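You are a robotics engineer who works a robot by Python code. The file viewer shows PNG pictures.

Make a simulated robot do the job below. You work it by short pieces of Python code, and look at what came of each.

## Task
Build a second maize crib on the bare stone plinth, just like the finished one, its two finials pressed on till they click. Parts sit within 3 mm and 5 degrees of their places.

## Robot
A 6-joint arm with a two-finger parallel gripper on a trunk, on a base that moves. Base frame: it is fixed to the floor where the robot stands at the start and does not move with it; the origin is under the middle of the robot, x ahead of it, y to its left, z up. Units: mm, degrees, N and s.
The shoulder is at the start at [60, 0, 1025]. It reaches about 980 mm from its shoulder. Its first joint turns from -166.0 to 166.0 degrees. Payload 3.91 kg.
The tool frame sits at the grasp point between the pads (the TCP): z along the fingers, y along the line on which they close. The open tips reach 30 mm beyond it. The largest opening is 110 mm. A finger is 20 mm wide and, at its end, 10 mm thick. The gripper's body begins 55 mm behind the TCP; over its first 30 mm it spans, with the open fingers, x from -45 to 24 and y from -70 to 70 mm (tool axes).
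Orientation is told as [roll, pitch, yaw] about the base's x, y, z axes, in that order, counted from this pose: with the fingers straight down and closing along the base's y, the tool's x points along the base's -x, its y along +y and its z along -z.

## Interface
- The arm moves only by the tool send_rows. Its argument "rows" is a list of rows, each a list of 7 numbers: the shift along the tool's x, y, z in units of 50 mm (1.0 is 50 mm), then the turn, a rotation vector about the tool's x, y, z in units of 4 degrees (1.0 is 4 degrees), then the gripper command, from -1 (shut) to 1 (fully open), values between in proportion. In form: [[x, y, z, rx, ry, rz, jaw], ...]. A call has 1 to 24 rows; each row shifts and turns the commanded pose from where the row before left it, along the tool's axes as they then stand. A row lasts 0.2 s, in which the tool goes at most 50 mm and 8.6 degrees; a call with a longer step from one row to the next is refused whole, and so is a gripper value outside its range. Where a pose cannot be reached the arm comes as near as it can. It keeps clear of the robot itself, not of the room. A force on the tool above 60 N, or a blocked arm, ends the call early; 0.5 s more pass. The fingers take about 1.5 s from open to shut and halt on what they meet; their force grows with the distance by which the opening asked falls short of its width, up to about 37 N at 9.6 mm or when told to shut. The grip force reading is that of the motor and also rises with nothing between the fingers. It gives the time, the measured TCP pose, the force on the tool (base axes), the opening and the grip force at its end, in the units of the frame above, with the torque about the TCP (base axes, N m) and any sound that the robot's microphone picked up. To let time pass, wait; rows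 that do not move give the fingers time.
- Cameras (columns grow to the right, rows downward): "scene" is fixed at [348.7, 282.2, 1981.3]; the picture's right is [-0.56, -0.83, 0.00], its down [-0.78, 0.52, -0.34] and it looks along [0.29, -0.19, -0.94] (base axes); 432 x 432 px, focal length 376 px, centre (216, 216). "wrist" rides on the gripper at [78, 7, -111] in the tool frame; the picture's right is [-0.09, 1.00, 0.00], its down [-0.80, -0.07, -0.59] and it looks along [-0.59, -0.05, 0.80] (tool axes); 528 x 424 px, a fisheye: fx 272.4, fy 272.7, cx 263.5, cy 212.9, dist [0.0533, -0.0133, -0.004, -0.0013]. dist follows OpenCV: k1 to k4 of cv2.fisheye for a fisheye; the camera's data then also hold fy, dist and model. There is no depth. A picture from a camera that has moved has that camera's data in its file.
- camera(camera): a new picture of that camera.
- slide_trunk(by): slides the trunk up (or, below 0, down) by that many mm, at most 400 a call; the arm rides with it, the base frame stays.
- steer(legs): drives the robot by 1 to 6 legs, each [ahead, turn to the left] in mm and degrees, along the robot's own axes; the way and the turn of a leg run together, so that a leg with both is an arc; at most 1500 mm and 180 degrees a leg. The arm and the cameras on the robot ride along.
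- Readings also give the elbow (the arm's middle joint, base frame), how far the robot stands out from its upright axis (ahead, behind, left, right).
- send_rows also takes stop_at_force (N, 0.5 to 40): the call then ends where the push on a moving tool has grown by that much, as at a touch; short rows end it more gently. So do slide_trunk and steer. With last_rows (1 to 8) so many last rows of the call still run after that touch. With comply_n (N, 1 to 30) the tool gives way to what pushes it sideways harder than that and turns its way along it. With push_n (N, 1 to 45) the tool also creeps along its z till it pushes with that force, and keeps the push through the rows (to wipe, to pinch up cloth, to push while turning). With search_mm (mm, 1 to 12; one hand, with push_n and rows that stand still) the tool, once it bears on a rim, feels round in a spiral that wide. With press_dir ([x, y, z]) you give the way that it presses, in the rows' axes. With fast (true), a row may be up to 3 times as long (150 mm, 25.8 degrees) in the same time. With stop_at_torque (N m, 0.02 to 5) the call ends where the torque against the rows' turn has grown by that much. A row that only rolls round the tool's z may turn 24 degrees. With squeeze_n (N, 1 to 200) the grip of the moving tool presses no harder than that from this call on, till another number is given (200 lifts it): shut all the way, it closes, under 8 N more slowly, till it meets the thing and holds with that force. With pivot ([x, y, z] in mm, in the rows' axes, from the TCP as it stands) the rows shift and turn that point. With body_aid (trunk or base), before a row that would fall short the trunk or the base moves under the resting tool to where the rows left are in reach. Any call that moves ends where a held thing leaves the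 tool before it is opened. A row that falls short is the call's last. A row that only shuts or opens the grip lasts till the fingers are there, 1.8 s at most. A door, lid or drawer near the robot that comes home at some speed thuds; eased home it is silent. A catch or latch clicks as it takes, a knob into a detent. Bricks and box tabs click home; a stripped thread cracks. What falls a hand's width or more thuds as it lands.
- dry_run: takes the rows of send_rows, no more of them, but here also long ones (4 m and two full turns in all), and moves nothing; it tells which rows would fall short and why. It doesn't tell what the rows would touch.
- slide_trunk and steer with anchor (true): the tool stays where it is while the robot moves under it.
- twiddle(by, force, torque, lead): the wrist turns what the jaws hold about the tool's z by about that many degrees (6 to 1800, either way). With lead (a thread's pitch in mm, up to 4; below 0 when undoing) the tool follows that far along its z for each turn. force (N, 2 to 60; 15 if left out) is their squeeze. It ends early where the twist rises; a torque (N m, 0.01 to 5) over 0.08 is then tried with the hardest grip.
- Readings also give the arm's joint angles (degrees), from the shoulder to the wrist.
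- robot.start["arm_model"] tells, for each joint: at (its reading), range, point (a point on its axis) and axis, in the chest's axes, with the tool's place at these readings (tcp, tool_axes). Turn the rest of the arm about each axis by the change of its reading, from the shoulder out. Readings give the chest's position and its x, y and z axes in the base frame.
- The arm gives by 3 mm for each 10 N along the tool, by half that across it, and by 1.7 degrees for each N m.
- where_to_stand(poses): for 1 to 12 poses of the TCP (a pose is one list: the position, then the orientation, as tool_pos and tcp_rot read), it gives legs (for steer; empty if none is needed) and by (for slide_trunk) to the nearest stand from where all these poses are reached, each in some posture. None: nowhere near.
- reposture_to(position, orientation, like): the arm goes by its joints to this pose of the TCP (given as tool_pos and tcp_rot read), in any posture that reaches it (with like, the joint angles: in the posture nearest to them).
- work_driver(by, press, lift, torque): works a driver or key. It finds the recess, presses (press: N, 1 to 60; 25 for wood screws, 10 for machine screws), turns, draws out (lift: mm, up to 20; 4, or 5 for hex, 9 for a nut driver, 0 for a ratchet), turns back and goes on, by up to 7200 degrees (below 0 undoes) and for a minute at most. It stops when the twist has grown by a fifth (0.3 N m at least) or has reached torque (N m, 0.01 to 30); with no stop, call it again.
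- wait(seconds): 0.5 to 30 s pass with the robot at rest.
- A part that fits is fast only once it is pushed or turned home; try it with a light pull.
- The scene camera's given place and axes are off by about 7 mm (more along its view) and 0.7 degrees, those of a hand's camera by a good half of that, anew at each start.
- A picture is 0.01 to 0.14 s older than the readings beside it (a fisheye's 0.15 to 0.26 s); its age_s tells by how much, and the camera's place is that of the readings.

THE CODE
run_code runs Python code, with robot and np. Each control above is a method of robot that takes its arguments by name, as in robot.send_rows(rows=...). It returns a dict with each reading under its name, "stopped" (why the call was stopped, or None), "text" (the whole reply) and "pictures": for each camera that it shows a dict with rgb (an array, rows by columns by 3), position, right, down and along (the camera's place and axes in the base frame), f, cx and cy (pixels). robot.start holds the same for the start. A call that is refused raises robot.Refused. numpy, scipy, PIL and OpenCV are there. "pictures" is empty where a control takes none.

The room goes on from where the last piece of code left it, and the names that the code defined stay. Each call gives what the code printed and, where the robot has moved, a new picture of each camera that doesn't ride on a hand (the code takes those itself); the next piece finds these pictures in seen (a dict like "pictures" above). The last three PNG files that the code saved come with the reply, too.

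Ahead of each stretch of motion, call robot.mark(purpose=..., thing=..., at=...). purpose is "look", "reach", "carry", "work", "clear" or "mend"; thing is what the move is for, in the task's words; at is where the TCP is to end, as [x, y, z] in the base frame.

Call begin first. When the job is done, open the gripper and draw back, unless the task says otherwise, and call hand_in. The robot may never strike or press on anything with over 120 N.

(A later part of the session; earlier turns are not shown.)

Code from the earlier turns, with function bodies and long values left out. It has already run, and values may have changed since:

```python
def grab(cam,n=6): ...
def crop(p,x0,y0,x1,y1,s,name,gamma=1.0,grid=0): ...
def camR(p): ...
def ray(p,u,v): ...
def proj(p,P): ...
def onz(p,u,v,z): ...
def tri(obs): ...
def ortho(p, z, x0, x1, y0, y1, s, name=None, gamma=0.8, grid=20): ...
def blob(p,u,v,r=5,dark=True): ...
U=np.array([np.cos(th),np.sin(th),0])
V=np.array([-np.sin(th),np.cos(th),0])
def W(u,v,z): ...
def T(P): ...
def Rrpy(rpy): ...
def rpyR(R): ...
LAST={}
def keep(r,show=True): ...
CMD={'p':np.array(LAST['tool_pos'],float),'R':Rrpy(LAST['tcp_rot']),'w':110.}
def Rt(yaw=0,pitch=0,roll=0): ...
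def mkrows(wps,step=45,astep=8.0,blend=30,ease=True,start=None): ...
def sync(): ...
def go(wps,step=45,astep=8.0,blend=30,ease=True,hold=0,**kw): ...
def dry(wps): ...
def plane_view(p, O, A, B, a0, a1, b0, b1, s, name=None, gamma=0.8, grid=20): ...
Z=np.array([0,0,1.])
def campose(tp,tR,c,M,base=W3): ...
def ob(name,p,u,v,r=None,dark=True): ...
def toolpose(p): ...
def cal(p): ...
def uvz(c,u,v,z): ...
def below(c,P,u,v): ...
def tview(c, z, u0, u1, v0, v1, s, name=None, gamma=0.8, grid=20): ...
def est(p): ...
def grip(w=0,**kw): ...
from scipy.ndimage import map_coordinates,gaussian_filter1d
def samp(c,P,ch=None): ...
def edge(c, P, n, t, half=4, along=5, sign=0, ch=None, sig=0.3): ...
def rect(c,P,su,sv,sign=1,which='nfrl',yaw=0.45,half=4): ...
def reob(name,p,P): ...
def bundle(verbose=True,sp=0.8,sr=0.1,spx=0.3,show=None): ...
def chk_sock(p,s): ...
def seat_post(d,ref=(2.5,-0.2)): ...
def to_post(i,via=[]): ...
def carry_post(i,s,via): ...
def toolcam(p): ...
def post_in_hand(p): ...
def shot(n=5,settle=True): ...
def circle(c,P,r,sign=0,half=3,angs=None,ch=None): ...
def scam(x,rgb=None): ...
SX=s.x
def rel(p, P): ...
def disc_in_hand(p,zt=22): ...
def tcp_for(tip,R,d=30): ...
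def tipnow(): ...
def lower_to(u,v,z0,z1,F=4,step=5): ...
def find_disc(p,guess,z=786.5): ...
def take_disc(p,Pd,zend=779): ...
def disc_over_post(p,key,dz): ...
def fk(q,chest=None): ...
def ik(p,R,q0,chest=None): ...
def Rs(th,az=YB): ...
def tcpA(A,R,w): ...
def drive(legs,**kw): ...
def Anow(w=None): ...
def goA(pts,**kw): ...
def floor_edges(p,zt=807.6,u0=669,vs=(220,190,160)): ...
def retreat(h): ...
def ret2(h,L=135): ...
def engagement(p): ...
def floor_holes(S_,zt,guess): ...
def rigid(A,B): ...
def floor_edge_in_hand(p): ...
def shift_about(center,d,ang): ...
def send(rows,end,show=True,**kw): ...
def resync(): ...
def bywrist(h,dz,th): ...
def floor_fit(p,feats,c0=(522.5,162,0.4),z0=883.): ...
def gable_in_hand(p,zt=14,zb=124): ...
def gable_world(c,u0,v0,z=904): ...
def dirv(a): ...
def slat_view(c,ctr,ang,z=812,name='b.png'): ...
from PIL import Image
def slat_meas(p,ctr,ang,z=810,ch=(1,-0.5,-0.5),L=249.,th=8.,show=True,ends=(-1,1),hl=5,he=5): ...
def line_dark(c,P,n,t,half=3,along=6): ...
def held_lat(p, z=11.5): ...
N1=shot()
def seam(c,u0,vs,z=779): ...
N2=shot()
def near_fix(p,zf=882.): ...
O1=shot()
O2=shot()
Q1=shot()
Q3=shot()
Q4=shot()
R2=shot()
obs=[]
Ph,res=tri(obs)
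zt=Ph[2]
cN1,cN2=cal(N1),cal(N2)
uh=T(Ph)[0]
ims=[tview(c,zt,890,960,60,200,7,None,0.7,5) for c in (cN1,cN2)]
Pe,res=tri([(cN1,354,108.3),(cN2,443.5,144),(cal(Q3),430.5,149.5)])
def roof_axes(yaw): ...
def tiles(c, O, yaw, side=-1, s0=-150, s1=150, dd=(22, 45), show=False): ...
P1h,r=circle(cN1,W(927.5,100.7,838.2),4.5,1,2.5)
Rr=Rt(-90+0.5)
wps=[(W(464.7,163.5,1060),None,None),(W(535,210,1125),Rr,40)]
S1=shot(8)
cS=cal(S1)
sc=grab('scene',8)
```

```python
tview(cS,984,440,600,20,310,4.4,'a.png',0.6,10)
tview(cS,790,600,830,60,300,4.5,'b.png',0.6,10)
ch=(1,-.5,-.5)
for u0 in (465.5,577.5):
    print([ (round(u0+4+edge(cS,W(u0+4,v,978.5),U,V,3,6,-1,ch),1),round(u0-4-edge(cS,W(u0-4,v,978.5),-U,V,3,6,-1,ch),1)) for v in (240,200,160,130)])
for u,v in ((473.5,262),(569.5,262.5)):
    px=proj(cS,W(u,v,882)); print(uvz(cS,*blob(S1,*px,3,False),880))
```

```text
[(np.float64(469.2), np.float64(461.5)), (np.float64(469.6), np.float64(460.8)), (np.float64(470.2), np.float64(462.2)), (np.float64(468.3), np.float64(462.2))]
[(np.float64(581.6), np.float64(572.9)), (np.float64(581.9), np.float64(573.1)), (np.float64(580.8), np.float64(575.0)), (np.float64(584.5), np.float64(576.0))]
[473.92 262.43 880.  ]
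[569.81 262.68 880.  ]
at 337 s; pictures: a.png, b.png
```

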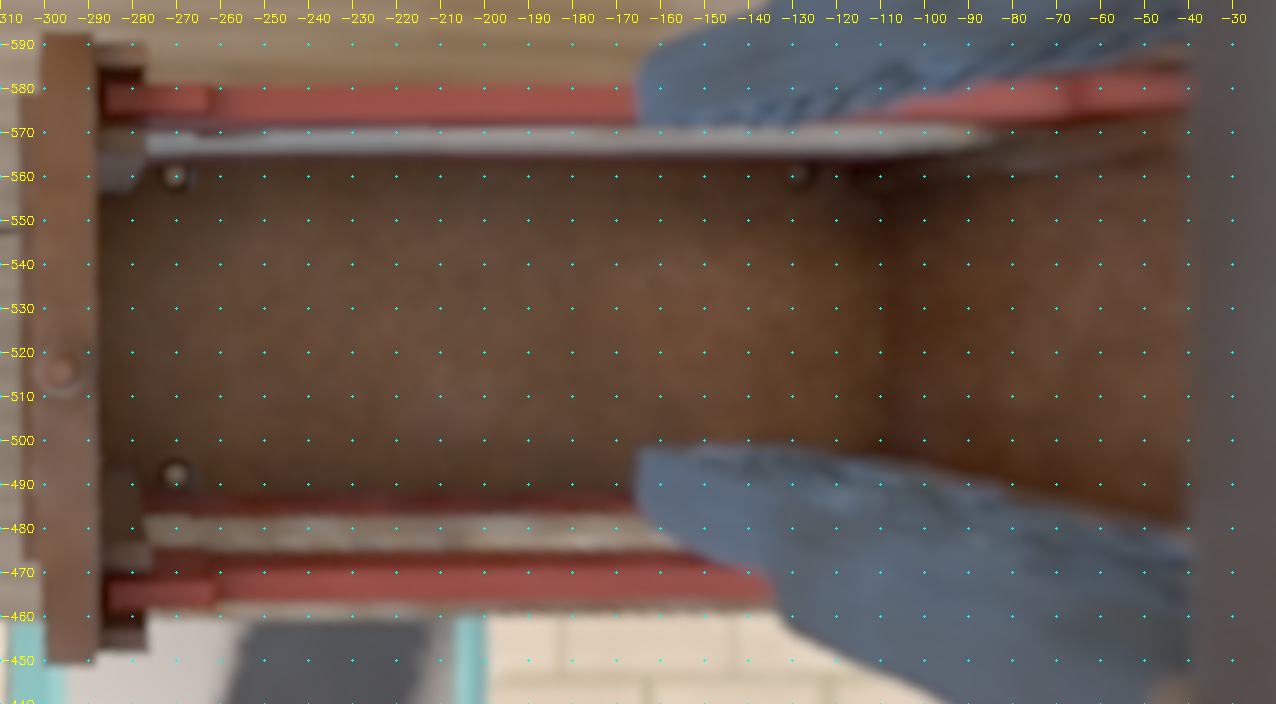

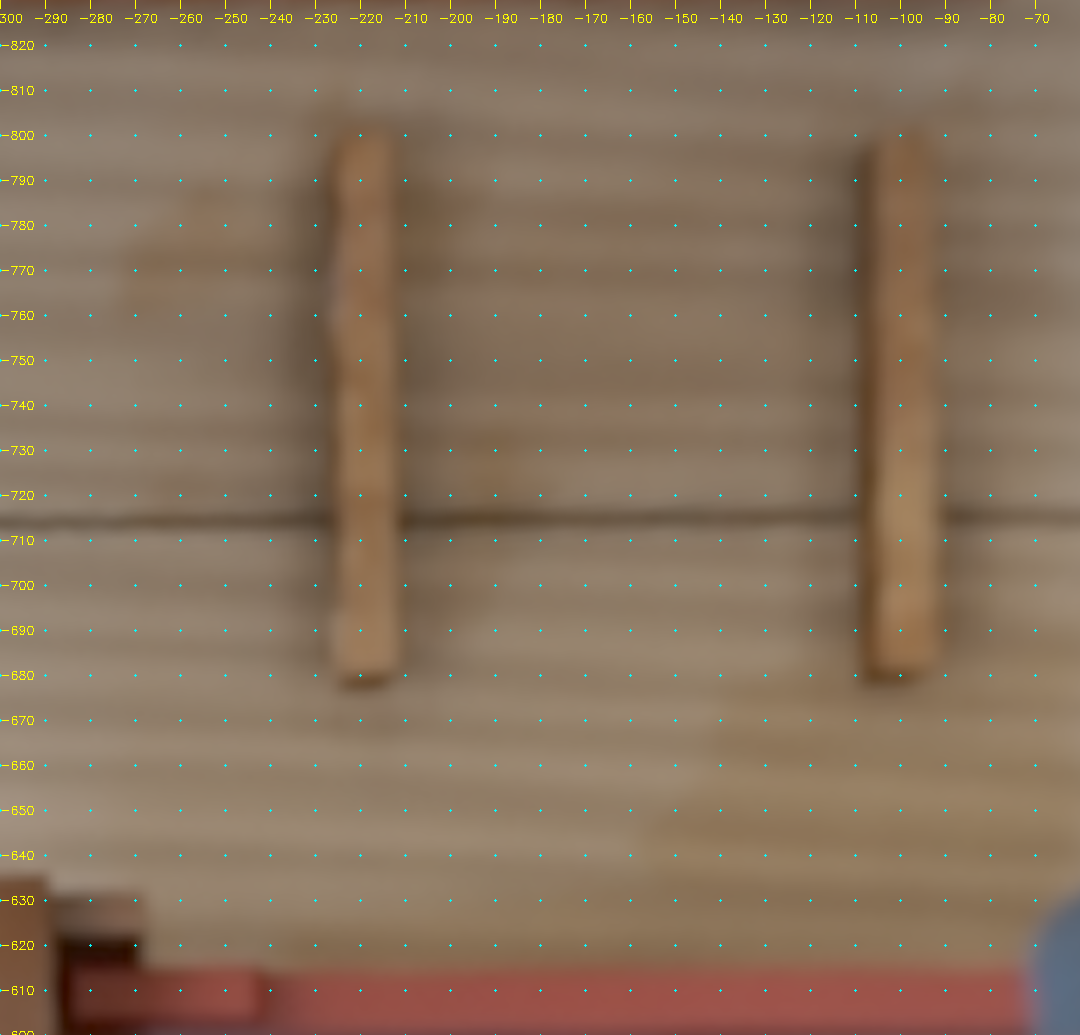

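```python
Rr=Rt(-90+0.6)
g=W(926.2,232.4,861)
wps=[(W(780,226,1070),None,44),(W(915,232,950),Rr,44),(W(926.2,232.4,905),Rr,44),(g,None,None)]
dry(wps)
go(wps,step=42,blend=30)
S2=shot(8); crop(S2,0,0,528,424,2,'a.png',0.7); print(S2['F'])
c2=cal(S2); tp=T(c2['tp']); print(tp)
for z in (837,838,839,840):
    O=W(926.6,232.4,z)
    print(z,np.round(tiles(c2,O,0.6,-1,-45,95,(40,70)),1),np.round(tiles(c2,O,0.6,1,-45,95,(40,70)),1))
    print('   ridge',[(round(938.6+edge(c2,W(938.6,v,z),U,V,4,6,0),2),round(914.6-edge(c2,W(914.6,v,z),-U,V,4,6,0),2)) for v in (265,290,312)])
tview(c2,838.3,830,1020,150,340,5,'b.png',0.7,10);
```

```text
every row is in reach
t 340.3 cmd [926.2 232.4 861. ] read-cmd [ 0.1  1.7 -0.4] [-0.2 -0.   0.3] F [-0.67 -0.53 -0.6 ] M [ 0.02 -0.02  0.03] w 43.8 gf 0.0 q [-7.5, 69.7, 0.0, 37.0, -0.2, 73.3, 96.2] trunk 152.0
    ['stops so far: 1, the hardest at 62 N']
   est-cmd [ 0.04  0.82 -0.2 ] [-0.15  0.    0.32]
[-0.01, -0.08, -0.62]
[926.24 233.22 860.8 ]
837 [-23.5  -7.1   9.1  25.7  51.6  67.9  84.6] [-38.1 -22.3  -6.2  10.   26.2  42.3  52.4  68.3  84.3]
   ridge [(np.float64(937.25), np.float64(913.62)), (np.float64(937.07), np.float64(913.5)), (np.float64(936.84), np.float64(913.16))]
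838 [-22.7  -6.5   9.6  26.1  51.8  68.   84.6] [-37.2 -21.6  -5.6  10.5  26.6  42.5  52.6  68.4  84.3]
   ridge [(np.float64(937.18), np.float64(913.72)), (np.float64(937.0), np.float64(913.6)), (np.float64(936.77), np.float64(913.26))]
839 [-37.9 -22.   -5.8  10.2  26.5  51.9  68.1  84.6] [-36.4 -20.8  -4.9  11.   27.   42.8  52.8  68.5  84.3]
   ridge [(np.float64(937.11), np.float64(913.83)), (np.float64(936.93), np.float64(913.7)), (np.float64(936.7), np.float64(913.36))]
840 [-36.9 -21.2  -5.2  10.7  26.9  52.1  68.1  84.5] [-35.5 -20.1  -4.3  11.5  27.4  43.1  68.5  84.2]
   ridge [(np.float64(937.04), np.float64(913.93)), (np.float64(936.85), np.float64(913.81)), (np.float64(936.63), np.float64(913.46))]
at 341 s; pictures: scene, a.png, b.png
```

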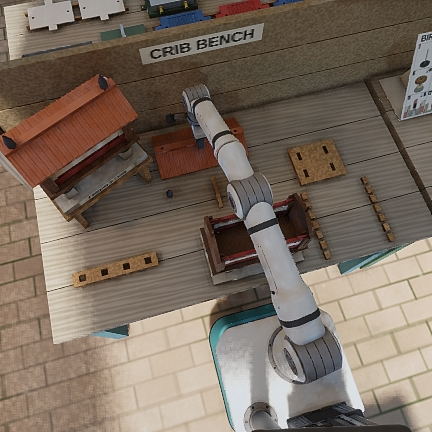

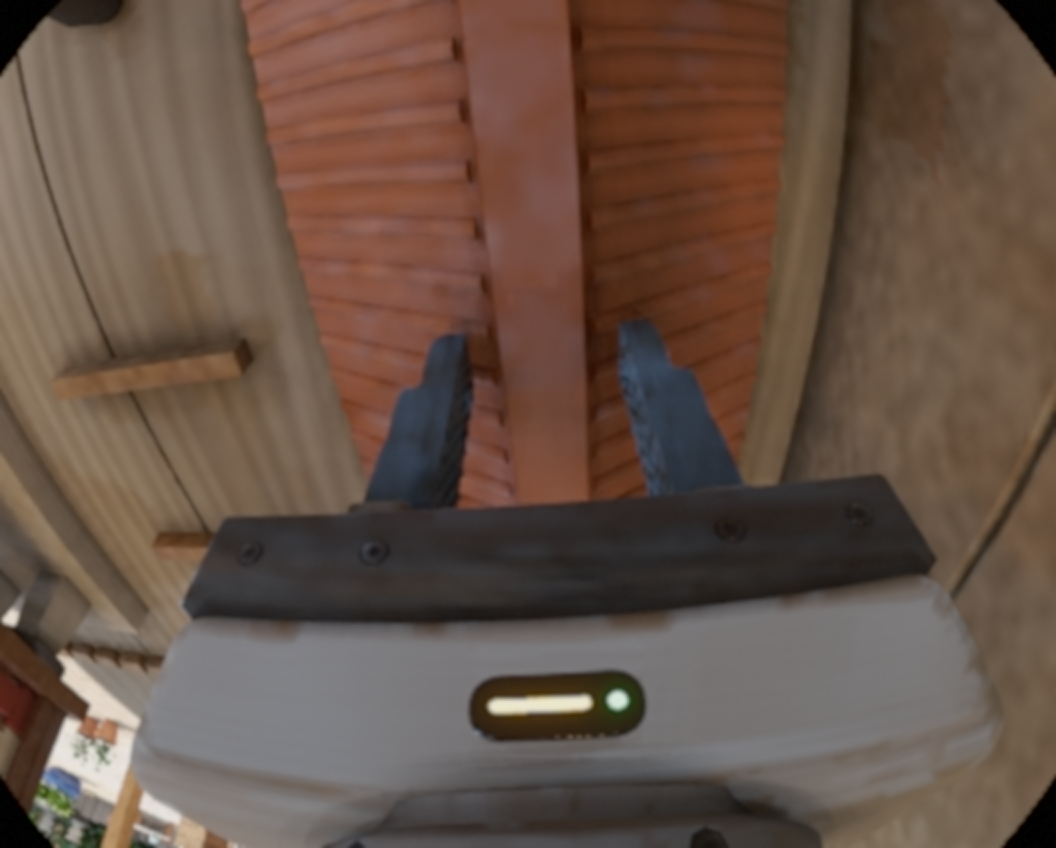

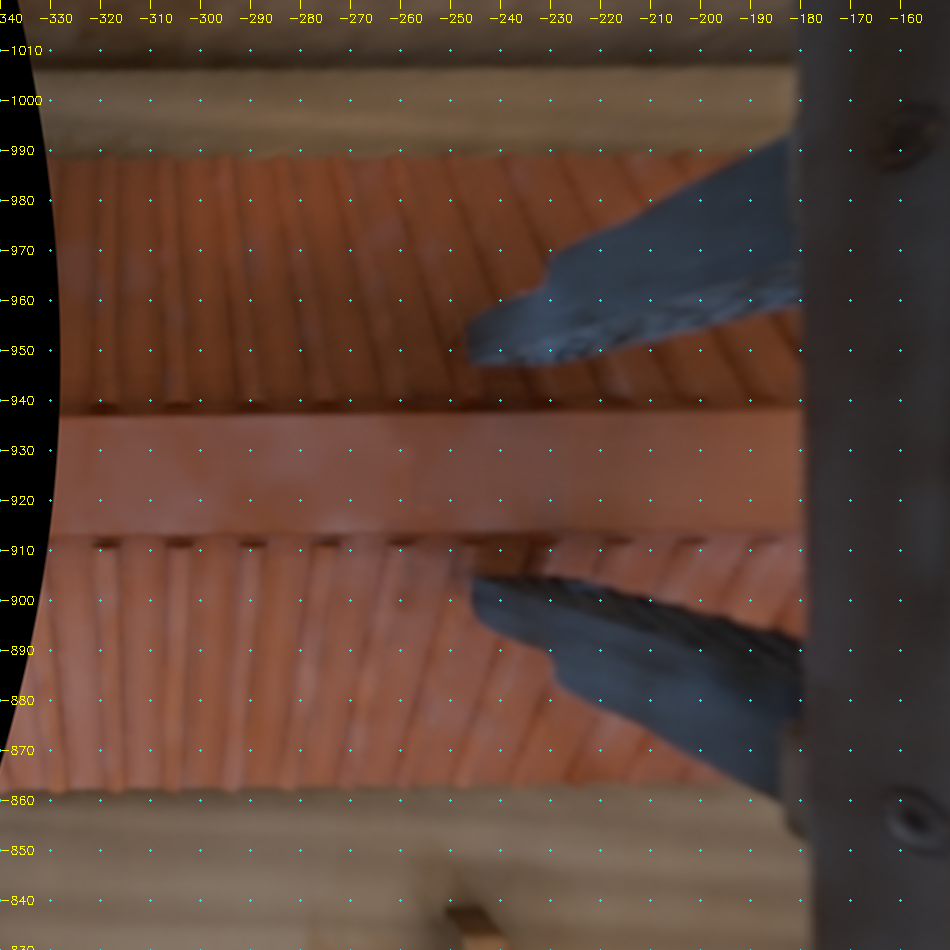

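```python
r=grip(0)
robot.mark(purpose='carry',thing='roof',at=[float(x) for x in W(522,163,1058)])
go([(CMD['p']+Z*12,None,None),(CMD['p']+Z*55-V*35-U*20,None,None)],step=18,blend=8)
S3=shot(8); crop(S3,0,0,528,424,2,'a.png',0.7); print(S3['F'],T(LAST['moment']))
def roof_in_hand(p,z=22.3):
    c=cal(p); X,Y,Zt=c['tR'].T; out=[]
    for s in (30,55,80):
        Q=c['tp']+X*s+Zt*z
        a=edge(c,Q+Y*11.7,Y,X,3,5,0); b=edge(c,Q-Y*11.7,-Y,X,3,5,0); out.append((round(float(a-b)/2,2),round(float(23.4+a+b),2)))
    from scipy.signal import find_peaks
    T_=[]
    for side in (-1,1):
        s=np.arange(-45,45,0.1); w=np.linspace(40,70,25)
        P=c['tp']+s[:,None,None]*X+w[None,:,None]*side*Y+Zt*(z+9.6+(w[None,:,None]-12.2)*0.577)
        g=samp(c,P).mean(1); g=gaussian_filter1d(g,6)-gaussian_filter1d(g,50)
        i,_=find_peaks(-g,distance=100,prominence=0.8); T_.append(np.round(s[i],1).tolist())
    ev=[[round(float(88+edge(c,c['tp']+X*s+Y*side*88+Zt*(z+53),Y*side,X,5,6,0)),2) for s in (-40,20,80)] for side in (-1,1)]
    print('ridge',out,'tiles',T_,'eaves',ev)
roof_in_hand(S2); roof_in_hand(S3)
```

```text
t 341.9 cmd [926.2 232.4 861. ] read-cmd [-0.47  1.83 -0.2 ] [-0.2 -0.   0.3] F [1.06 2.55 0.7 ] M [-0.03  0.02 -0.03] w 23.7 gf 37.4 q [-7.5, 69.5, 0.0, 37.3, -0.1, 73.1, 96.2] trunk 152.0
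    ['mean force: [0.28, 0.84, -0.05]', 'stops so far: 1, the hardest at 62 N']
t 344.3 cmd [906.2 197.4 916. ] read-cmd [-1.77  1.1   0.6 ] [-0.1  0.1  0.3] F [-0.47  0.16 -9.4 ] M [-0.01  0.03  0.01] w 23.7 gf 37.2 q [-4.9, 59.8, 0.0, 48.4, -0.2, 71.9, 93.6] trunk 152.0
    ['stops so far: 1, the hardest at 62 N']
   est-cmd [-1.33  0.66  0.91] [-0.16  0.05  0.26]
[-0.11, -0.44, -9.07] [ 0.01 -0.01  0.  ]
ridge [(-0.25, 23.38), (-0.04, 23.4), (0.08, 23.4)] tiles [[-38.5, -22.5, -6.4, 9.6, 26.0, 42.3], [-37.9, -22.3, -6.3, 9.6, 25.7, 41.5]] eaves [[89.93, 88.28, 88.04], [90.44, 92.25, 90.67]]
ridge [(0.25, 23.33), (0.44, 23.3), (0.51, 23.44)] tiles [[-38.1, -22.4, -6.5, 9.4, 25.5, 41.8], [-38.3, -22.5, -6.6, 9.5, 25.1, 41.1]] eaves [[88.07, 87.91, 89.13], [86.68, 87.65, 87.58]]
at 345 s; pictures: scene, a.png
```

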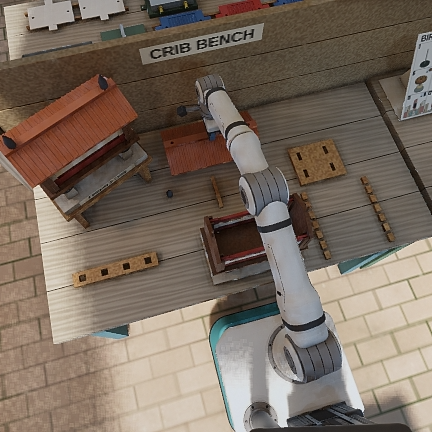

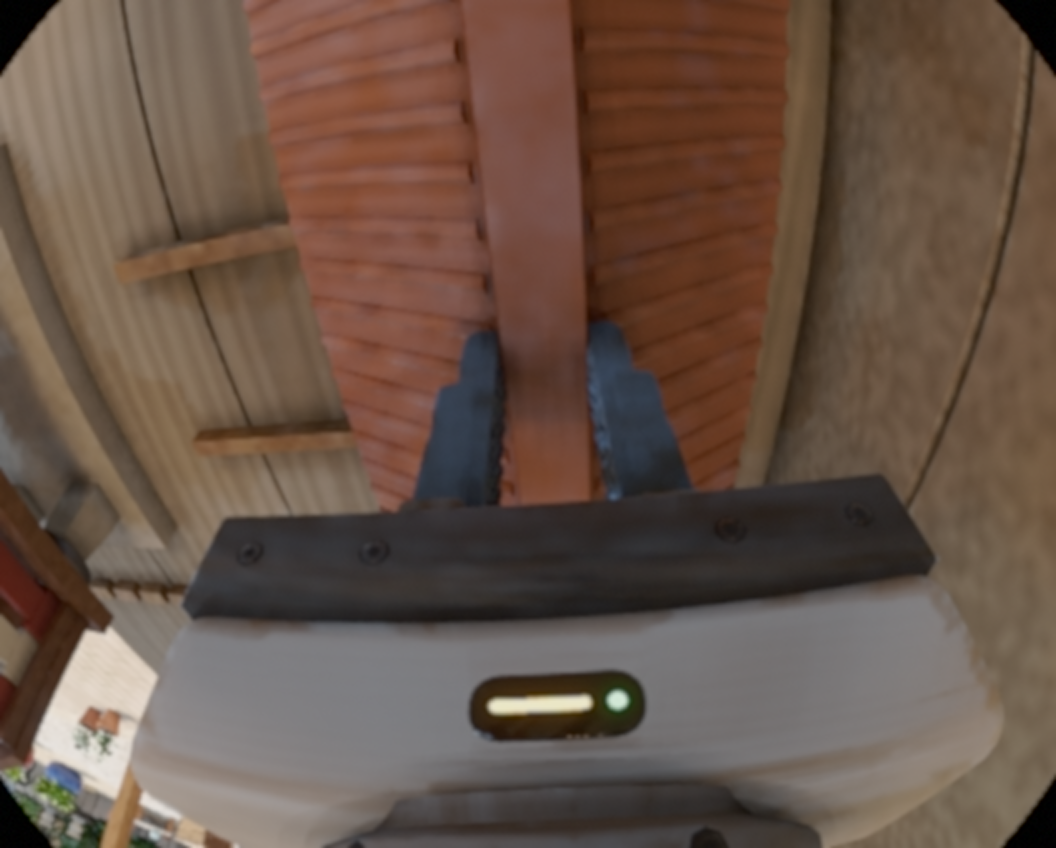

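```python
Rr=Rt(-90+0.45)
hov=W(522,163.2,1100)
wps=[(W(790,170,1085),None,None),(W(690,163.2,1150),Rr,None),(W(522,163.2,1150),Rr,None),(hov,Rr,None)]
dry(wps)
go(wps,step=30,blend=35)
S4=shot(8); crop(S4,0,0,528,424,2,'a.png',0.7); print(S4['F'],T(LAST['moment']))
roof_in_hand(S4); c4=cal(S4); print(T(c4['tp']))
Image.fromarray(np.vstack([tview(c,790,690,830,60,300,4.2,None,0.6,10) for c in (cS,c4)])).save('b.png')
sc=grab('scene',8)
crop(sc,180,170,330,295,7,'s.png',0.7,10)
```

```text
every row is in reach
t 349.1 cmd [ 522.   163.2 1100. ] read-cmd [0.87 0.28 1.2 ] [ 0.    0.   -0.05] F [-0.16  0.16 -9.9 ] M [-0.01 -0.    0.04] w 23.7 gf 36.8 q [-4.1, -6.3, 0.0, 122.3, -0.2, 64.0, 93.2] trunk 152.0
    ['stops so far: 1, the hardest at 62 N']
   est-cmd [ 0.01 -0.21  1.65] [-0.08 -0.04  0.01]
[0.18, 0.38, -9.18] [-0.03  0.01 -0.01]
ridge [(0.11, 23.58), (0.22, 23.59), (0.32, 23.57)] tiles [[-38.0, -22.3, -6.2, 9.7, 25.8, 41.8], [-38.0, -22.3, -6.4, 9.6, 25.2, 35.3]] eaves [[87.71, 87.38, 87.17], [90.86, 88.24, 87.99]]
[ 522.01  162.99 1101.65]
at 350 s; pictures: scene, a.png, b.png, s.png
```

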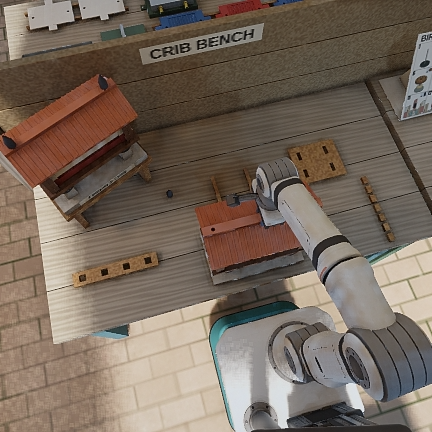

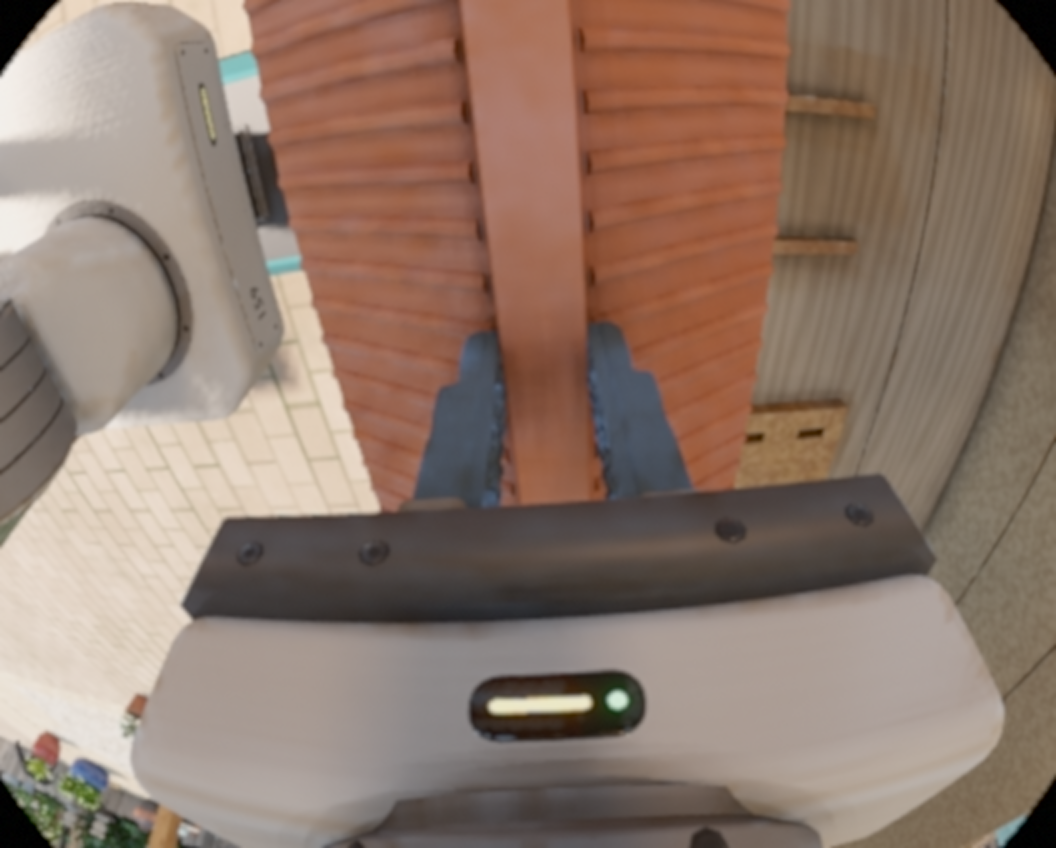

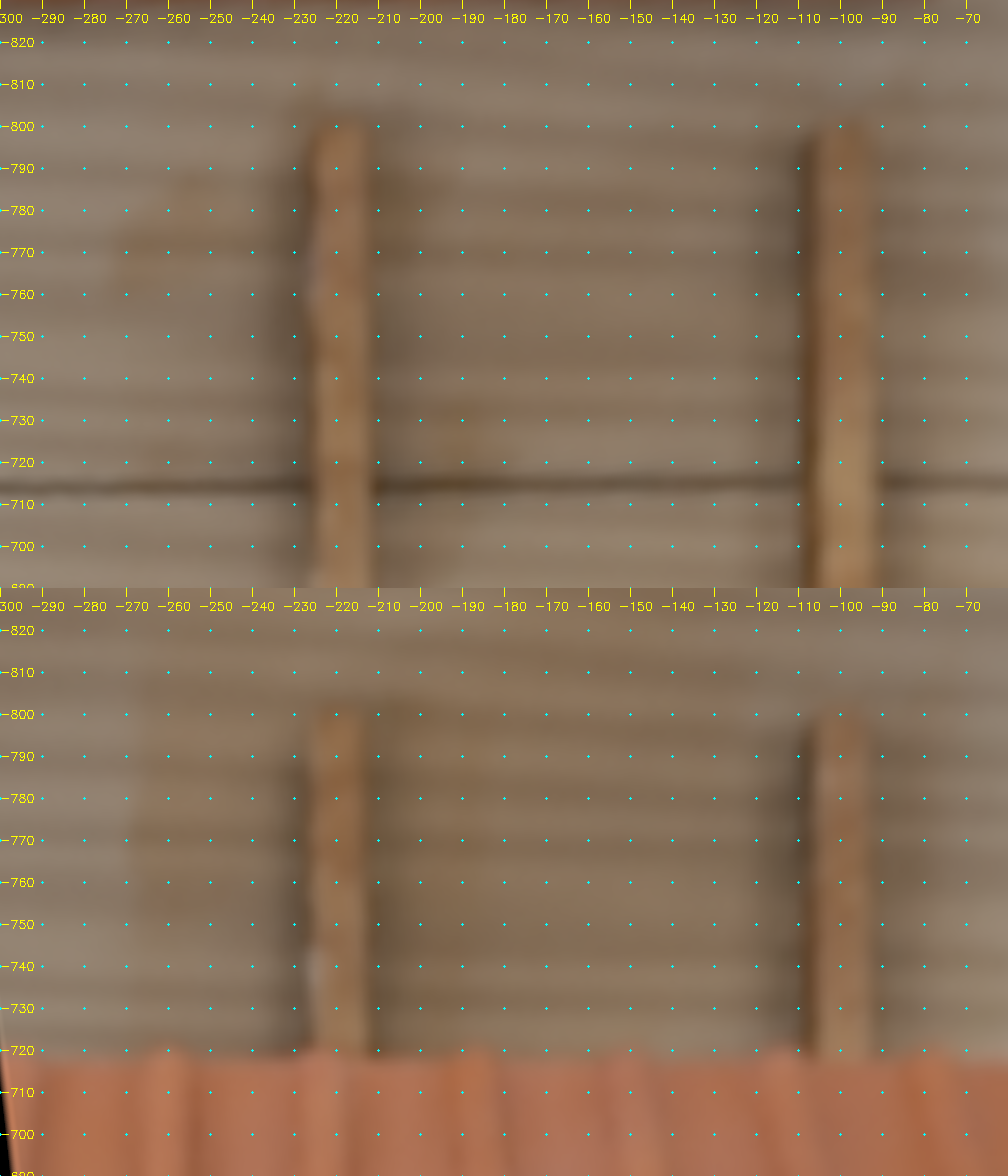

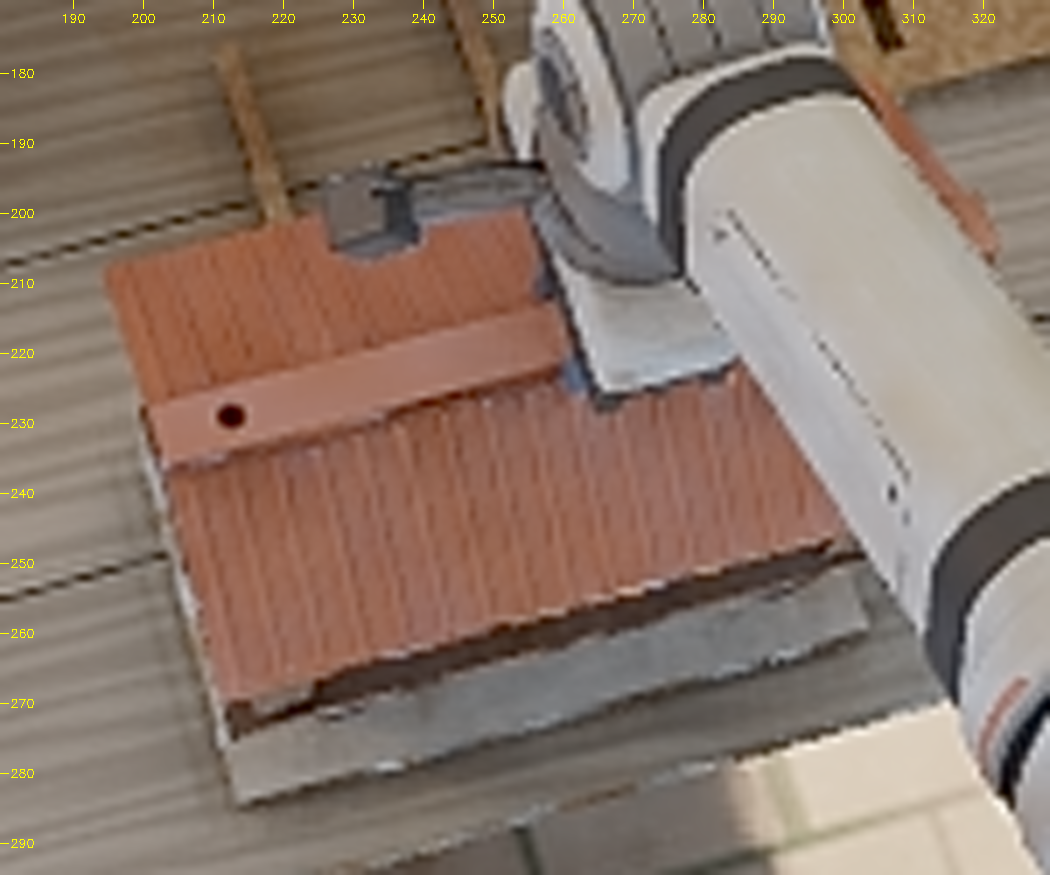

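```python
for c in (cS,c4):
    e=[]
    for v0 in (219,99):
        e.append([round(float(v0+6+edge(c,W(760,v0+6,789),V,U,4,25,-1)),2),round(float(v0-6-edge(c,W(760,v0-6,789),-V,U,4,25,-1,(1,0,-1))),2)])
    print(e,'seam',seam(c,883,(40,10,-20,-50,-90)), 'slot',[T(rect(c,W(u,-103,791),30,12,1,half=4)[0])[:2] for u in (721,791)])
print('seam4',seam(c4,882,(250,200,150,100)))
Image.fromarray(np.vstack([tview(c,791,690,900,-160,60,2.6,None,0.6,10) for c in (cS,c4)])).save('b.png')
X,Y,Zt=c4['tR'].T
for s in (132,-132): print('hole',T(c4['tp']+X*(s-0.9)+Y*(0.004*s)+Zt*30))
cs=scam(SX,sc['rgb']); print(uvz(cs,*blob(sc,212.5,229,4),1079.3))
```

```text
[[224.69, 212.76], [104.45, 92.44]] seam [881.13 881.66 882.05 882.08 881.92] slot [array([ 723.63, -102.8 ]), array([ 794.42, -103.36])]
[[225.76, 213.64], [105.19, 93.28]] seam [881.02 881.49 881.92 881.84 881.95] slot [array([ 719.86, -102.88]), array([ 794.52, -102.55])]
seam4 [879.89 880.38 880.79 880.91]
hole [ 521.52  294.05 1071.47]
hole [ 522.56   30.05 1071.84]
[ 522.44  292.53 1079.3 ]
at 350 s; pictures: b.png
```

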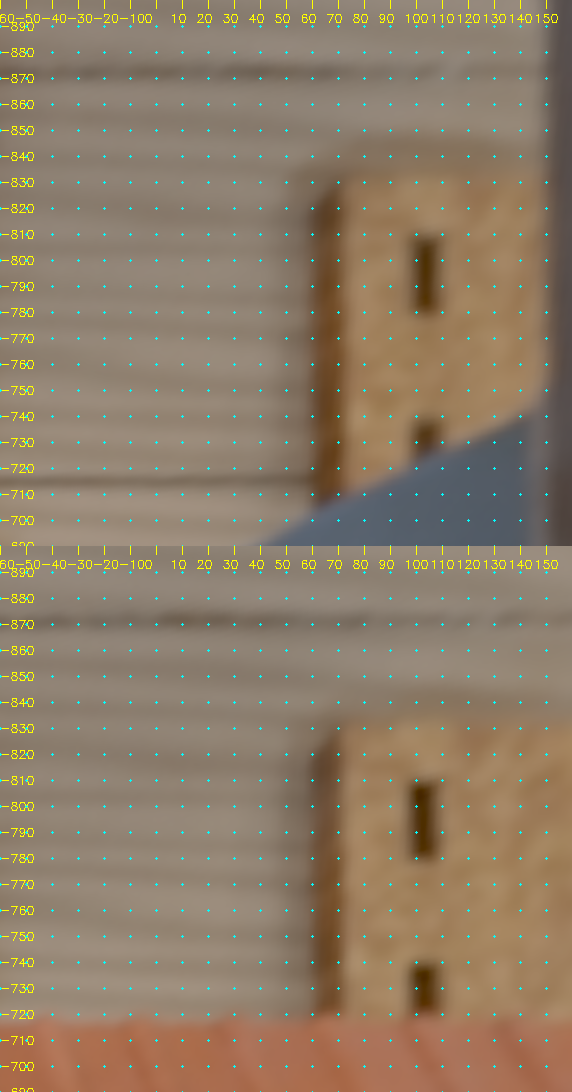

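```python
Rr=Rt(-90+0.62)
r=go([(W(522.1,164.0,1096),Rr,None),(W(522.1,164.0,1050),None,None)],step=3.5,blend=0,ease=False,stop_at_force=5)
S5=shot(8); crop(S5,0,0,528,424,2,'a.png',0.7); print(S5['F'],T(LAST['moment']))
roof_in_hand(S5); c5=cal(S5); print(T(c5['tp']))
sc=grab('scene',8)
crop(sc,180,170,330,295,7,'s.png',0.7,10)
```

```text
t 352.6 cmd [ 522.1  164.  1065.8] read-cmd [ 0.62 -0.05  0.  ] [-0.1   0.1   0.28] F [-0.25  0.44 -7.4 ] M [-0.17  0.02 -0.11] w 23.7 gf 37.1 q [-4.2, -4.1, 0.0, 125.9, -0.1, 58.3, 92.8] trunk 152.0
    ['stops so far: 1, the hardest at 62 N', "stopped in row 13: the force on the tool changed by as much as was asked; the commanded pose now lies on the row's line, as far along as the tool got"]
   est-cmd [ 0.3  -0.69  0.42] [-0.16  0.06  0.27]
[-0.28, 0.08, -8.81] [ 0.05 -0.04  0.01]
ridge [(0.08, 23.55), (0.19, 23.52), (0.26, 23.57)] tiles [[-38.0, -22.3, -6.3, 9.7, 25.9, 41.8], [-38.0, -22.3, -6.4, 19.1, 35.2]] eaves [[87.69, 87.4, 87.19], [91.16, 92.13, 92.46]]
[ 522.4   163.31 1066.22]
at 353 s; pictures: scene, a.png, s.png
```

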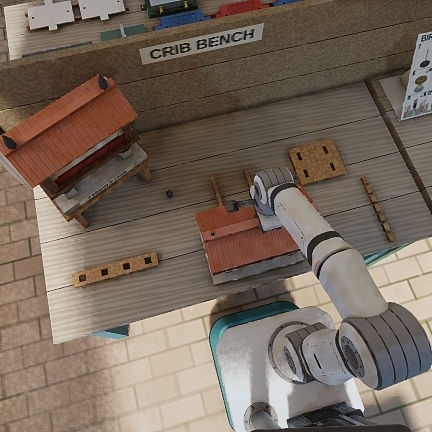

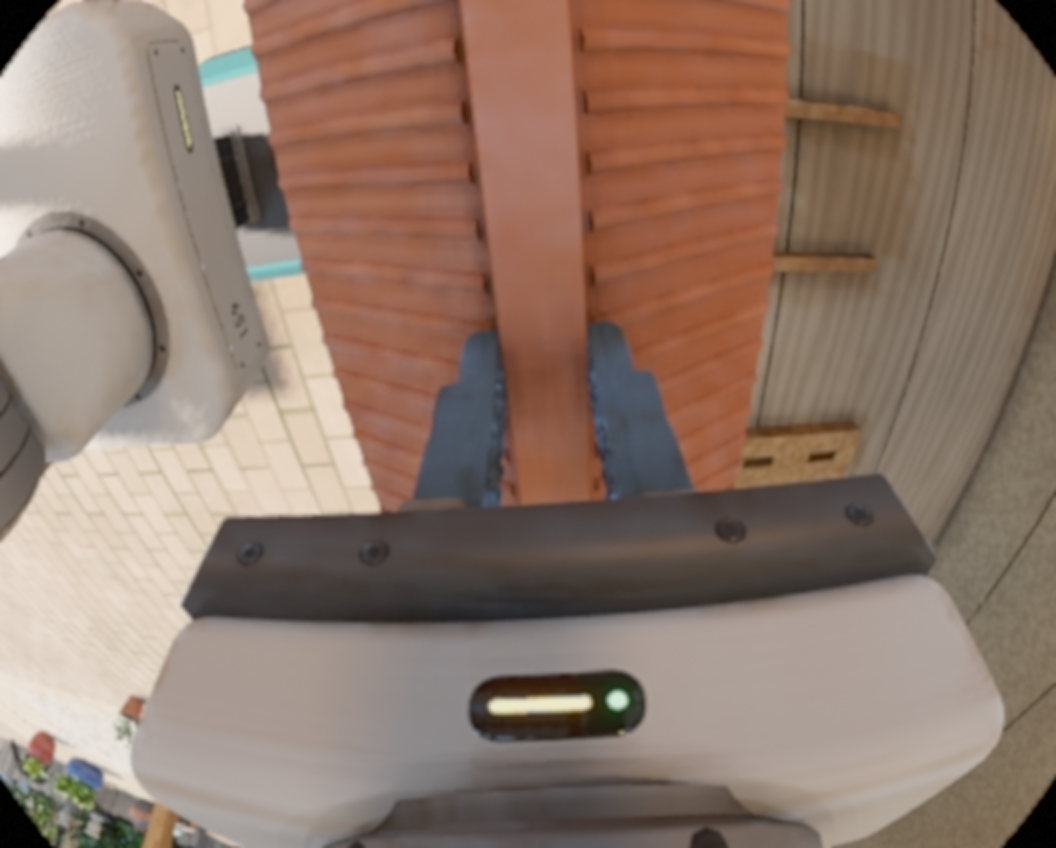

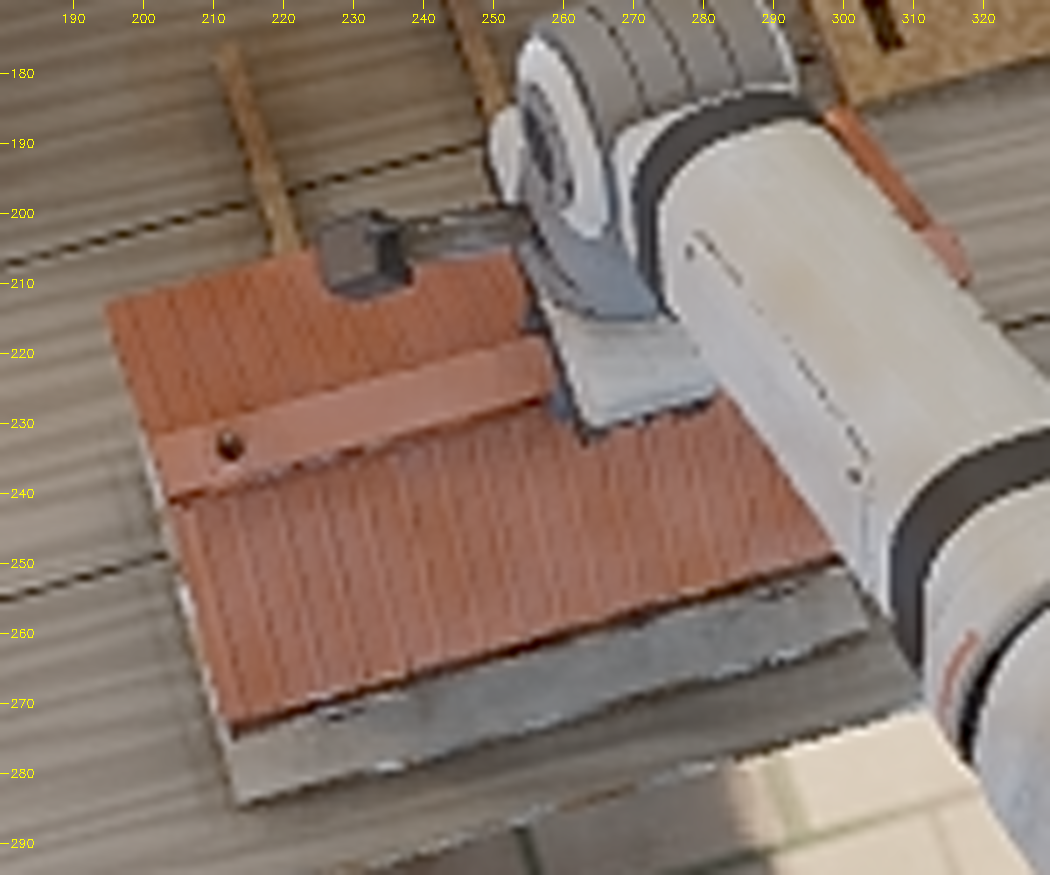

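```python
r=go([(CMD['p']-Z*3.2,None,None)],step=1.6,blend=0,ease=False,hold=2)
S6=shot(8); print(S6['F'],T(LAST['moment']))
roof_in_hand(S6); c6=cal(S6); print(T(c6['tp']))
for c in (c5,c6):
    e=[]
    for v0 in (219,99):
        e.append([round(float(v0+6+edge(c,W(760,v0+6,789),V,U,4,25,-1)),2),round(float(v0-6-edge(c,W(760,v0-6,789),-V,U,4,25,-1,(1,0,-1))),2)])
    print(e,'seam',seam(c,881,(250,150,40,-20)),seam(c,720,(260,170,130)))
sc=grab('scene',8)
crop(sc,180,170,330,295,7,'s.png',0.7,10)
```

```text
t 354.0 cmd [ 522.1  164.  1062.6] read-cmd [0.4 0.3 3.2] [-0.2   0.1   0.28] F [ 2.46 -0.46  0.1 ] M [-0.18  0.05 -0.08] w 23.7 gf 37.1 q [-4.3, -4.1, 0.0, 126.0, -0.2, 58.1, 93.0] trunk 152.0
    ['mean force: [1.88, -1.37, -0.14]', 'stops so far: 1, the hardest at 62 N']
   est-cmd [-0.36 -0.28  3.47] [-0.17  0.05  0.25]
[2.11, -1.73, 0.63] [0.07 0.01 0.03]
ridge [(0.08, 23.57), (0.16, 23.53), (0.23, 23.58)] tiles [[-38.0, -22.3, -6.3, 9.8, 25.8, 41.6], [-38.0, -22.2, -6.3, 9.9, 25.3, 41.4]] eaves [[87.72, 87.42, 87.28], [91.07, 92.11, 92.44]]
[ 521.74  163.72 1066.07]
[[224.93, 212.85], [104.67, 92.76]] seam [879.24 879.76 880.02 880.82] [717.8  718.7  718.95]
[[224.8, 212.78], [104.66, 92.74]] seam [878.1  878.71 878.92 879.82] [717.04 717.88 718.18]
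at 355 s; pictures: scene, s.png
```

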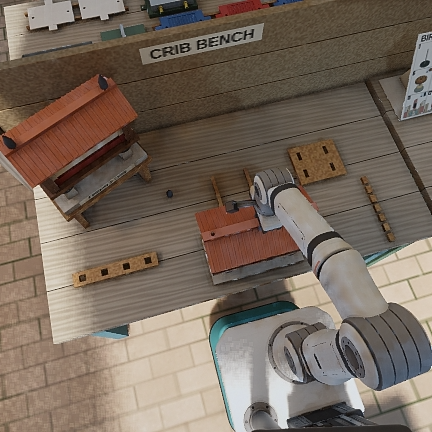

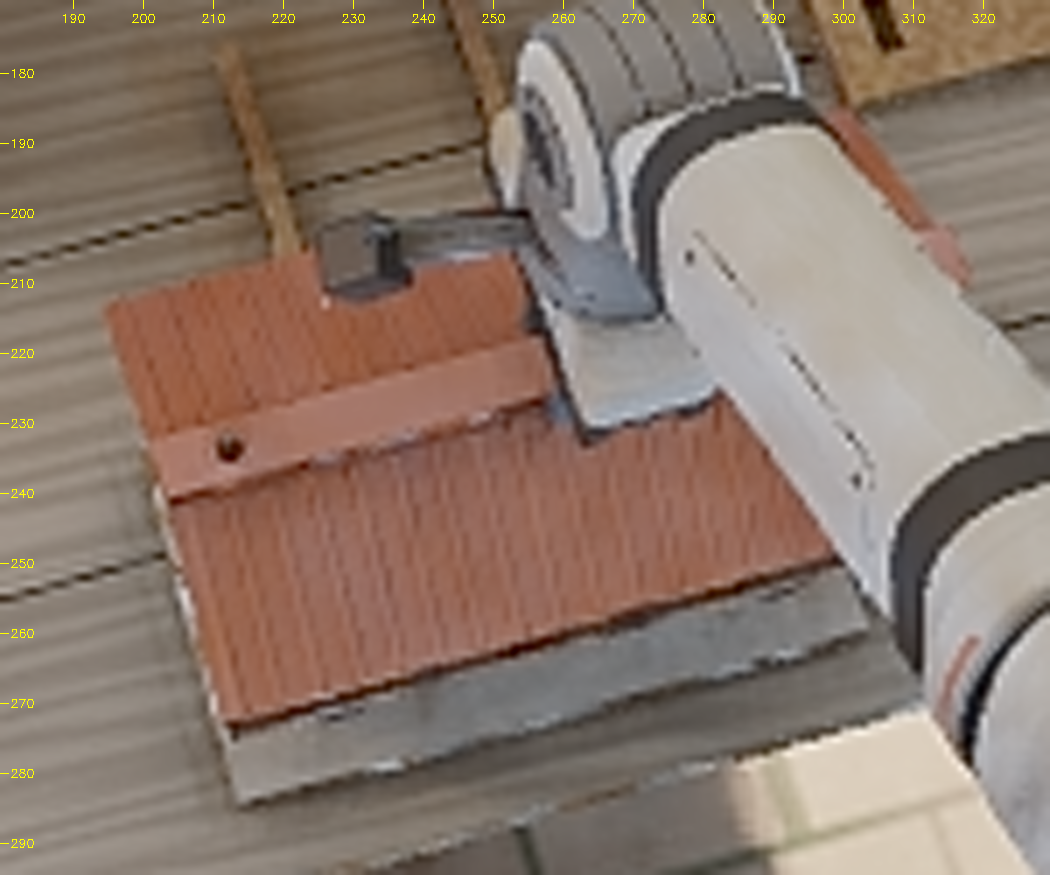

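```python
def side_view(p,P,name=None,s=9,gamma=0.45,r=22,z0=-8,z1=55):
    c=cal(p) if 'tp' in p and 'cp' in p else p; d=P-c['position']; d[2]=0; d/=np.linalg.norm(d); A=np.cross(d,Z)
    return plane_view(c,P,A,Z,-r,r,z0,z1,s,name,gamma,5)
Pt,res=tri([(cal(O1),446,215.5),(cal(O2),521,298.5),(cal(Q1),346.5,183)]); print('tip',T(Pt),res)
Pf=Pt.copy();Pf[2]=779
Image.fromarray(np.hstack([side_view(p,Pf) for p in (O2,O1,R2)])).save('a.png')
crop(O2,485,255,528,310,16,'b.png',0.45,10)
crop(Q1,320,150,360,195,16,'s.png',0.45,10)
```

```text
tip [776.51 374.89 815.96] [[-0.5, 0.4], [0.3, 0.0], [0.3, -0.5]]
at 355 s; pictures: a.png, b.png, s.png
```

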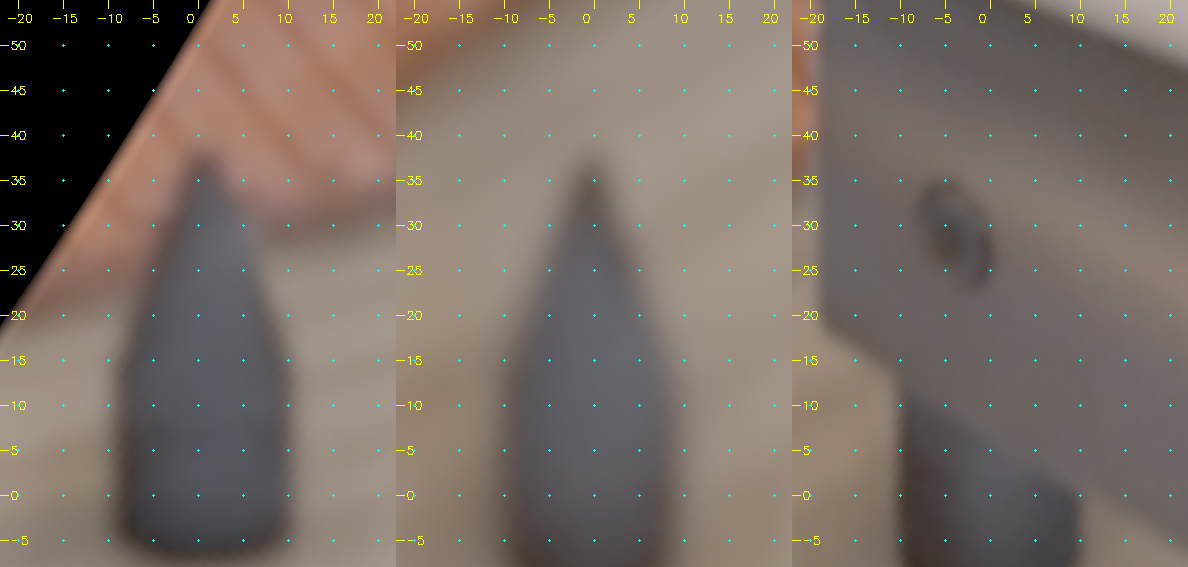

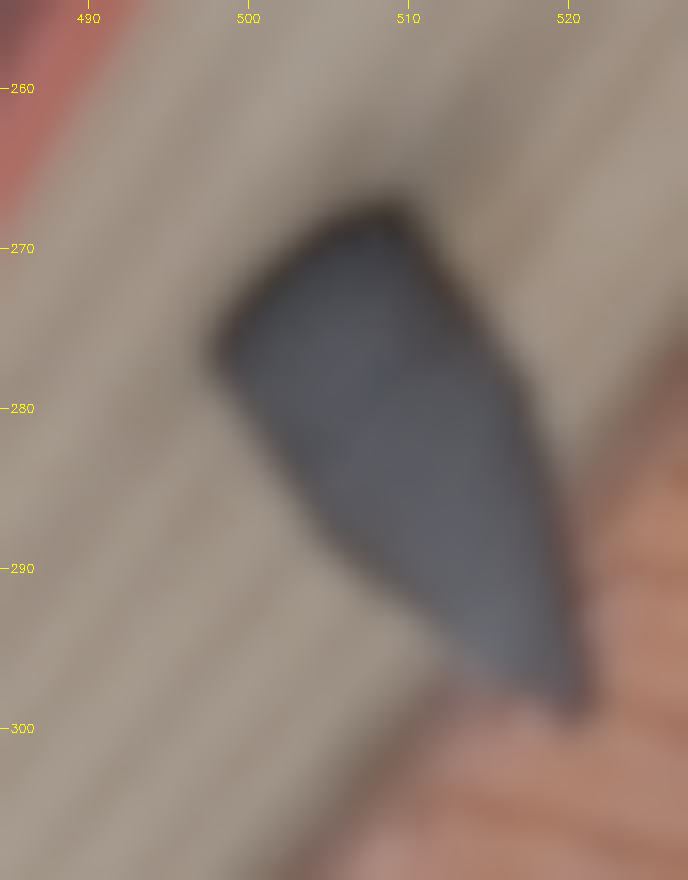

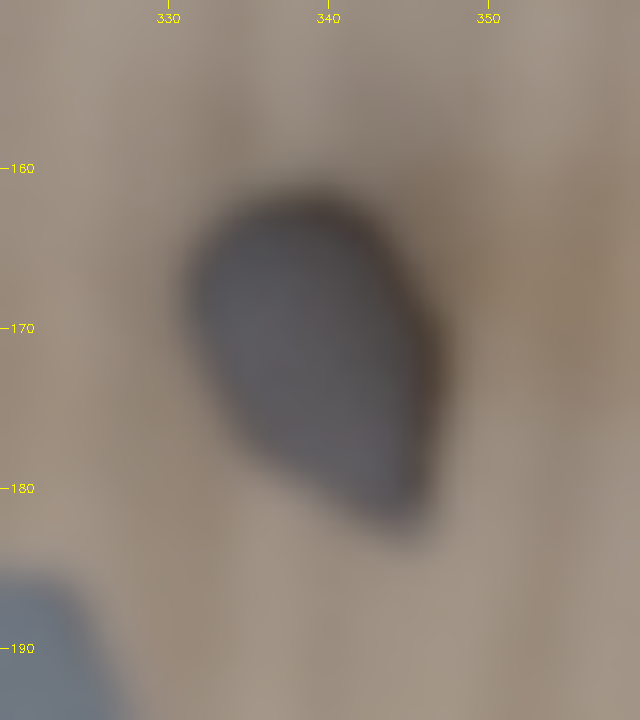

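```python
robot.mark(purpose='clear',thing='roof',at=[float(x) for x in W(522.1,164,1110)])
grip(42,show=True)
Rf=Rt(26)
robot.mark(purpose='reach',thing='finial',at=[float(x) for x in W(776.5,375.3,812.5)])
wps=[(W(522.1,164,1112),None,None),(W(625,250,1115),Rt(-30),44),(W(725,345,985),Rf,44),(W(772,373,880),Rf,44)]
dry(wps+[(W(776.5,375.3,812),None,None)])
go(wps,step=42,blend=35)
F1=shot(8); crop(F1,0,0,528,424,2,'a.png',0.6); print(F1['F'])
cF=cal(F1); tview(cF,779,740,820,335,415,10,'b.png',0.5,5)
sc=grab('scene',8)
crop(sc,100,120,330,295,5,'s.png',0.7,10)
```

```text
t 356.9 cmd [ 522.1  164.  1062.6] read-cmd [0.69 0.4  2.7 ] [-0.1   0.2   0.28] F [ 0.13  0.25 -0.2 ] M [-0.03  0.01 -0.02] w 42.1 gf 0.1 q [-4.2, -4.0, 0.0, 125.9, -0.2, 58.2, 92.9] trunk 152.0
    ['mean force: [-0.01, -0.18, -1.15]', 'stops so far: 1, the hardest at 62 N']
every row is in reach
t 361.4 cmd [772. 373. 880.] read-cmd [ 0.72  1.41 -0.3 ] [-0.13  0.05  0.  ] F [-0.25 -0.19  0.5 ] M [0.04 0.01 0.  ] w 43.0 gf 0.0 q [-21.9, 47.1, 0.0, 80.0, -0.1, 53.1, -4.6] trunk 152.0
    ['stops so far: 1, the hardest at 62 N']
   est-cmd [-0.19  0.37  0.3 ] [-0.12  0.03 -0.  ]
[-0.2, 0.2, -0.02]
at 362 s; pictures: scene, a.png, b.png, s.png
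```

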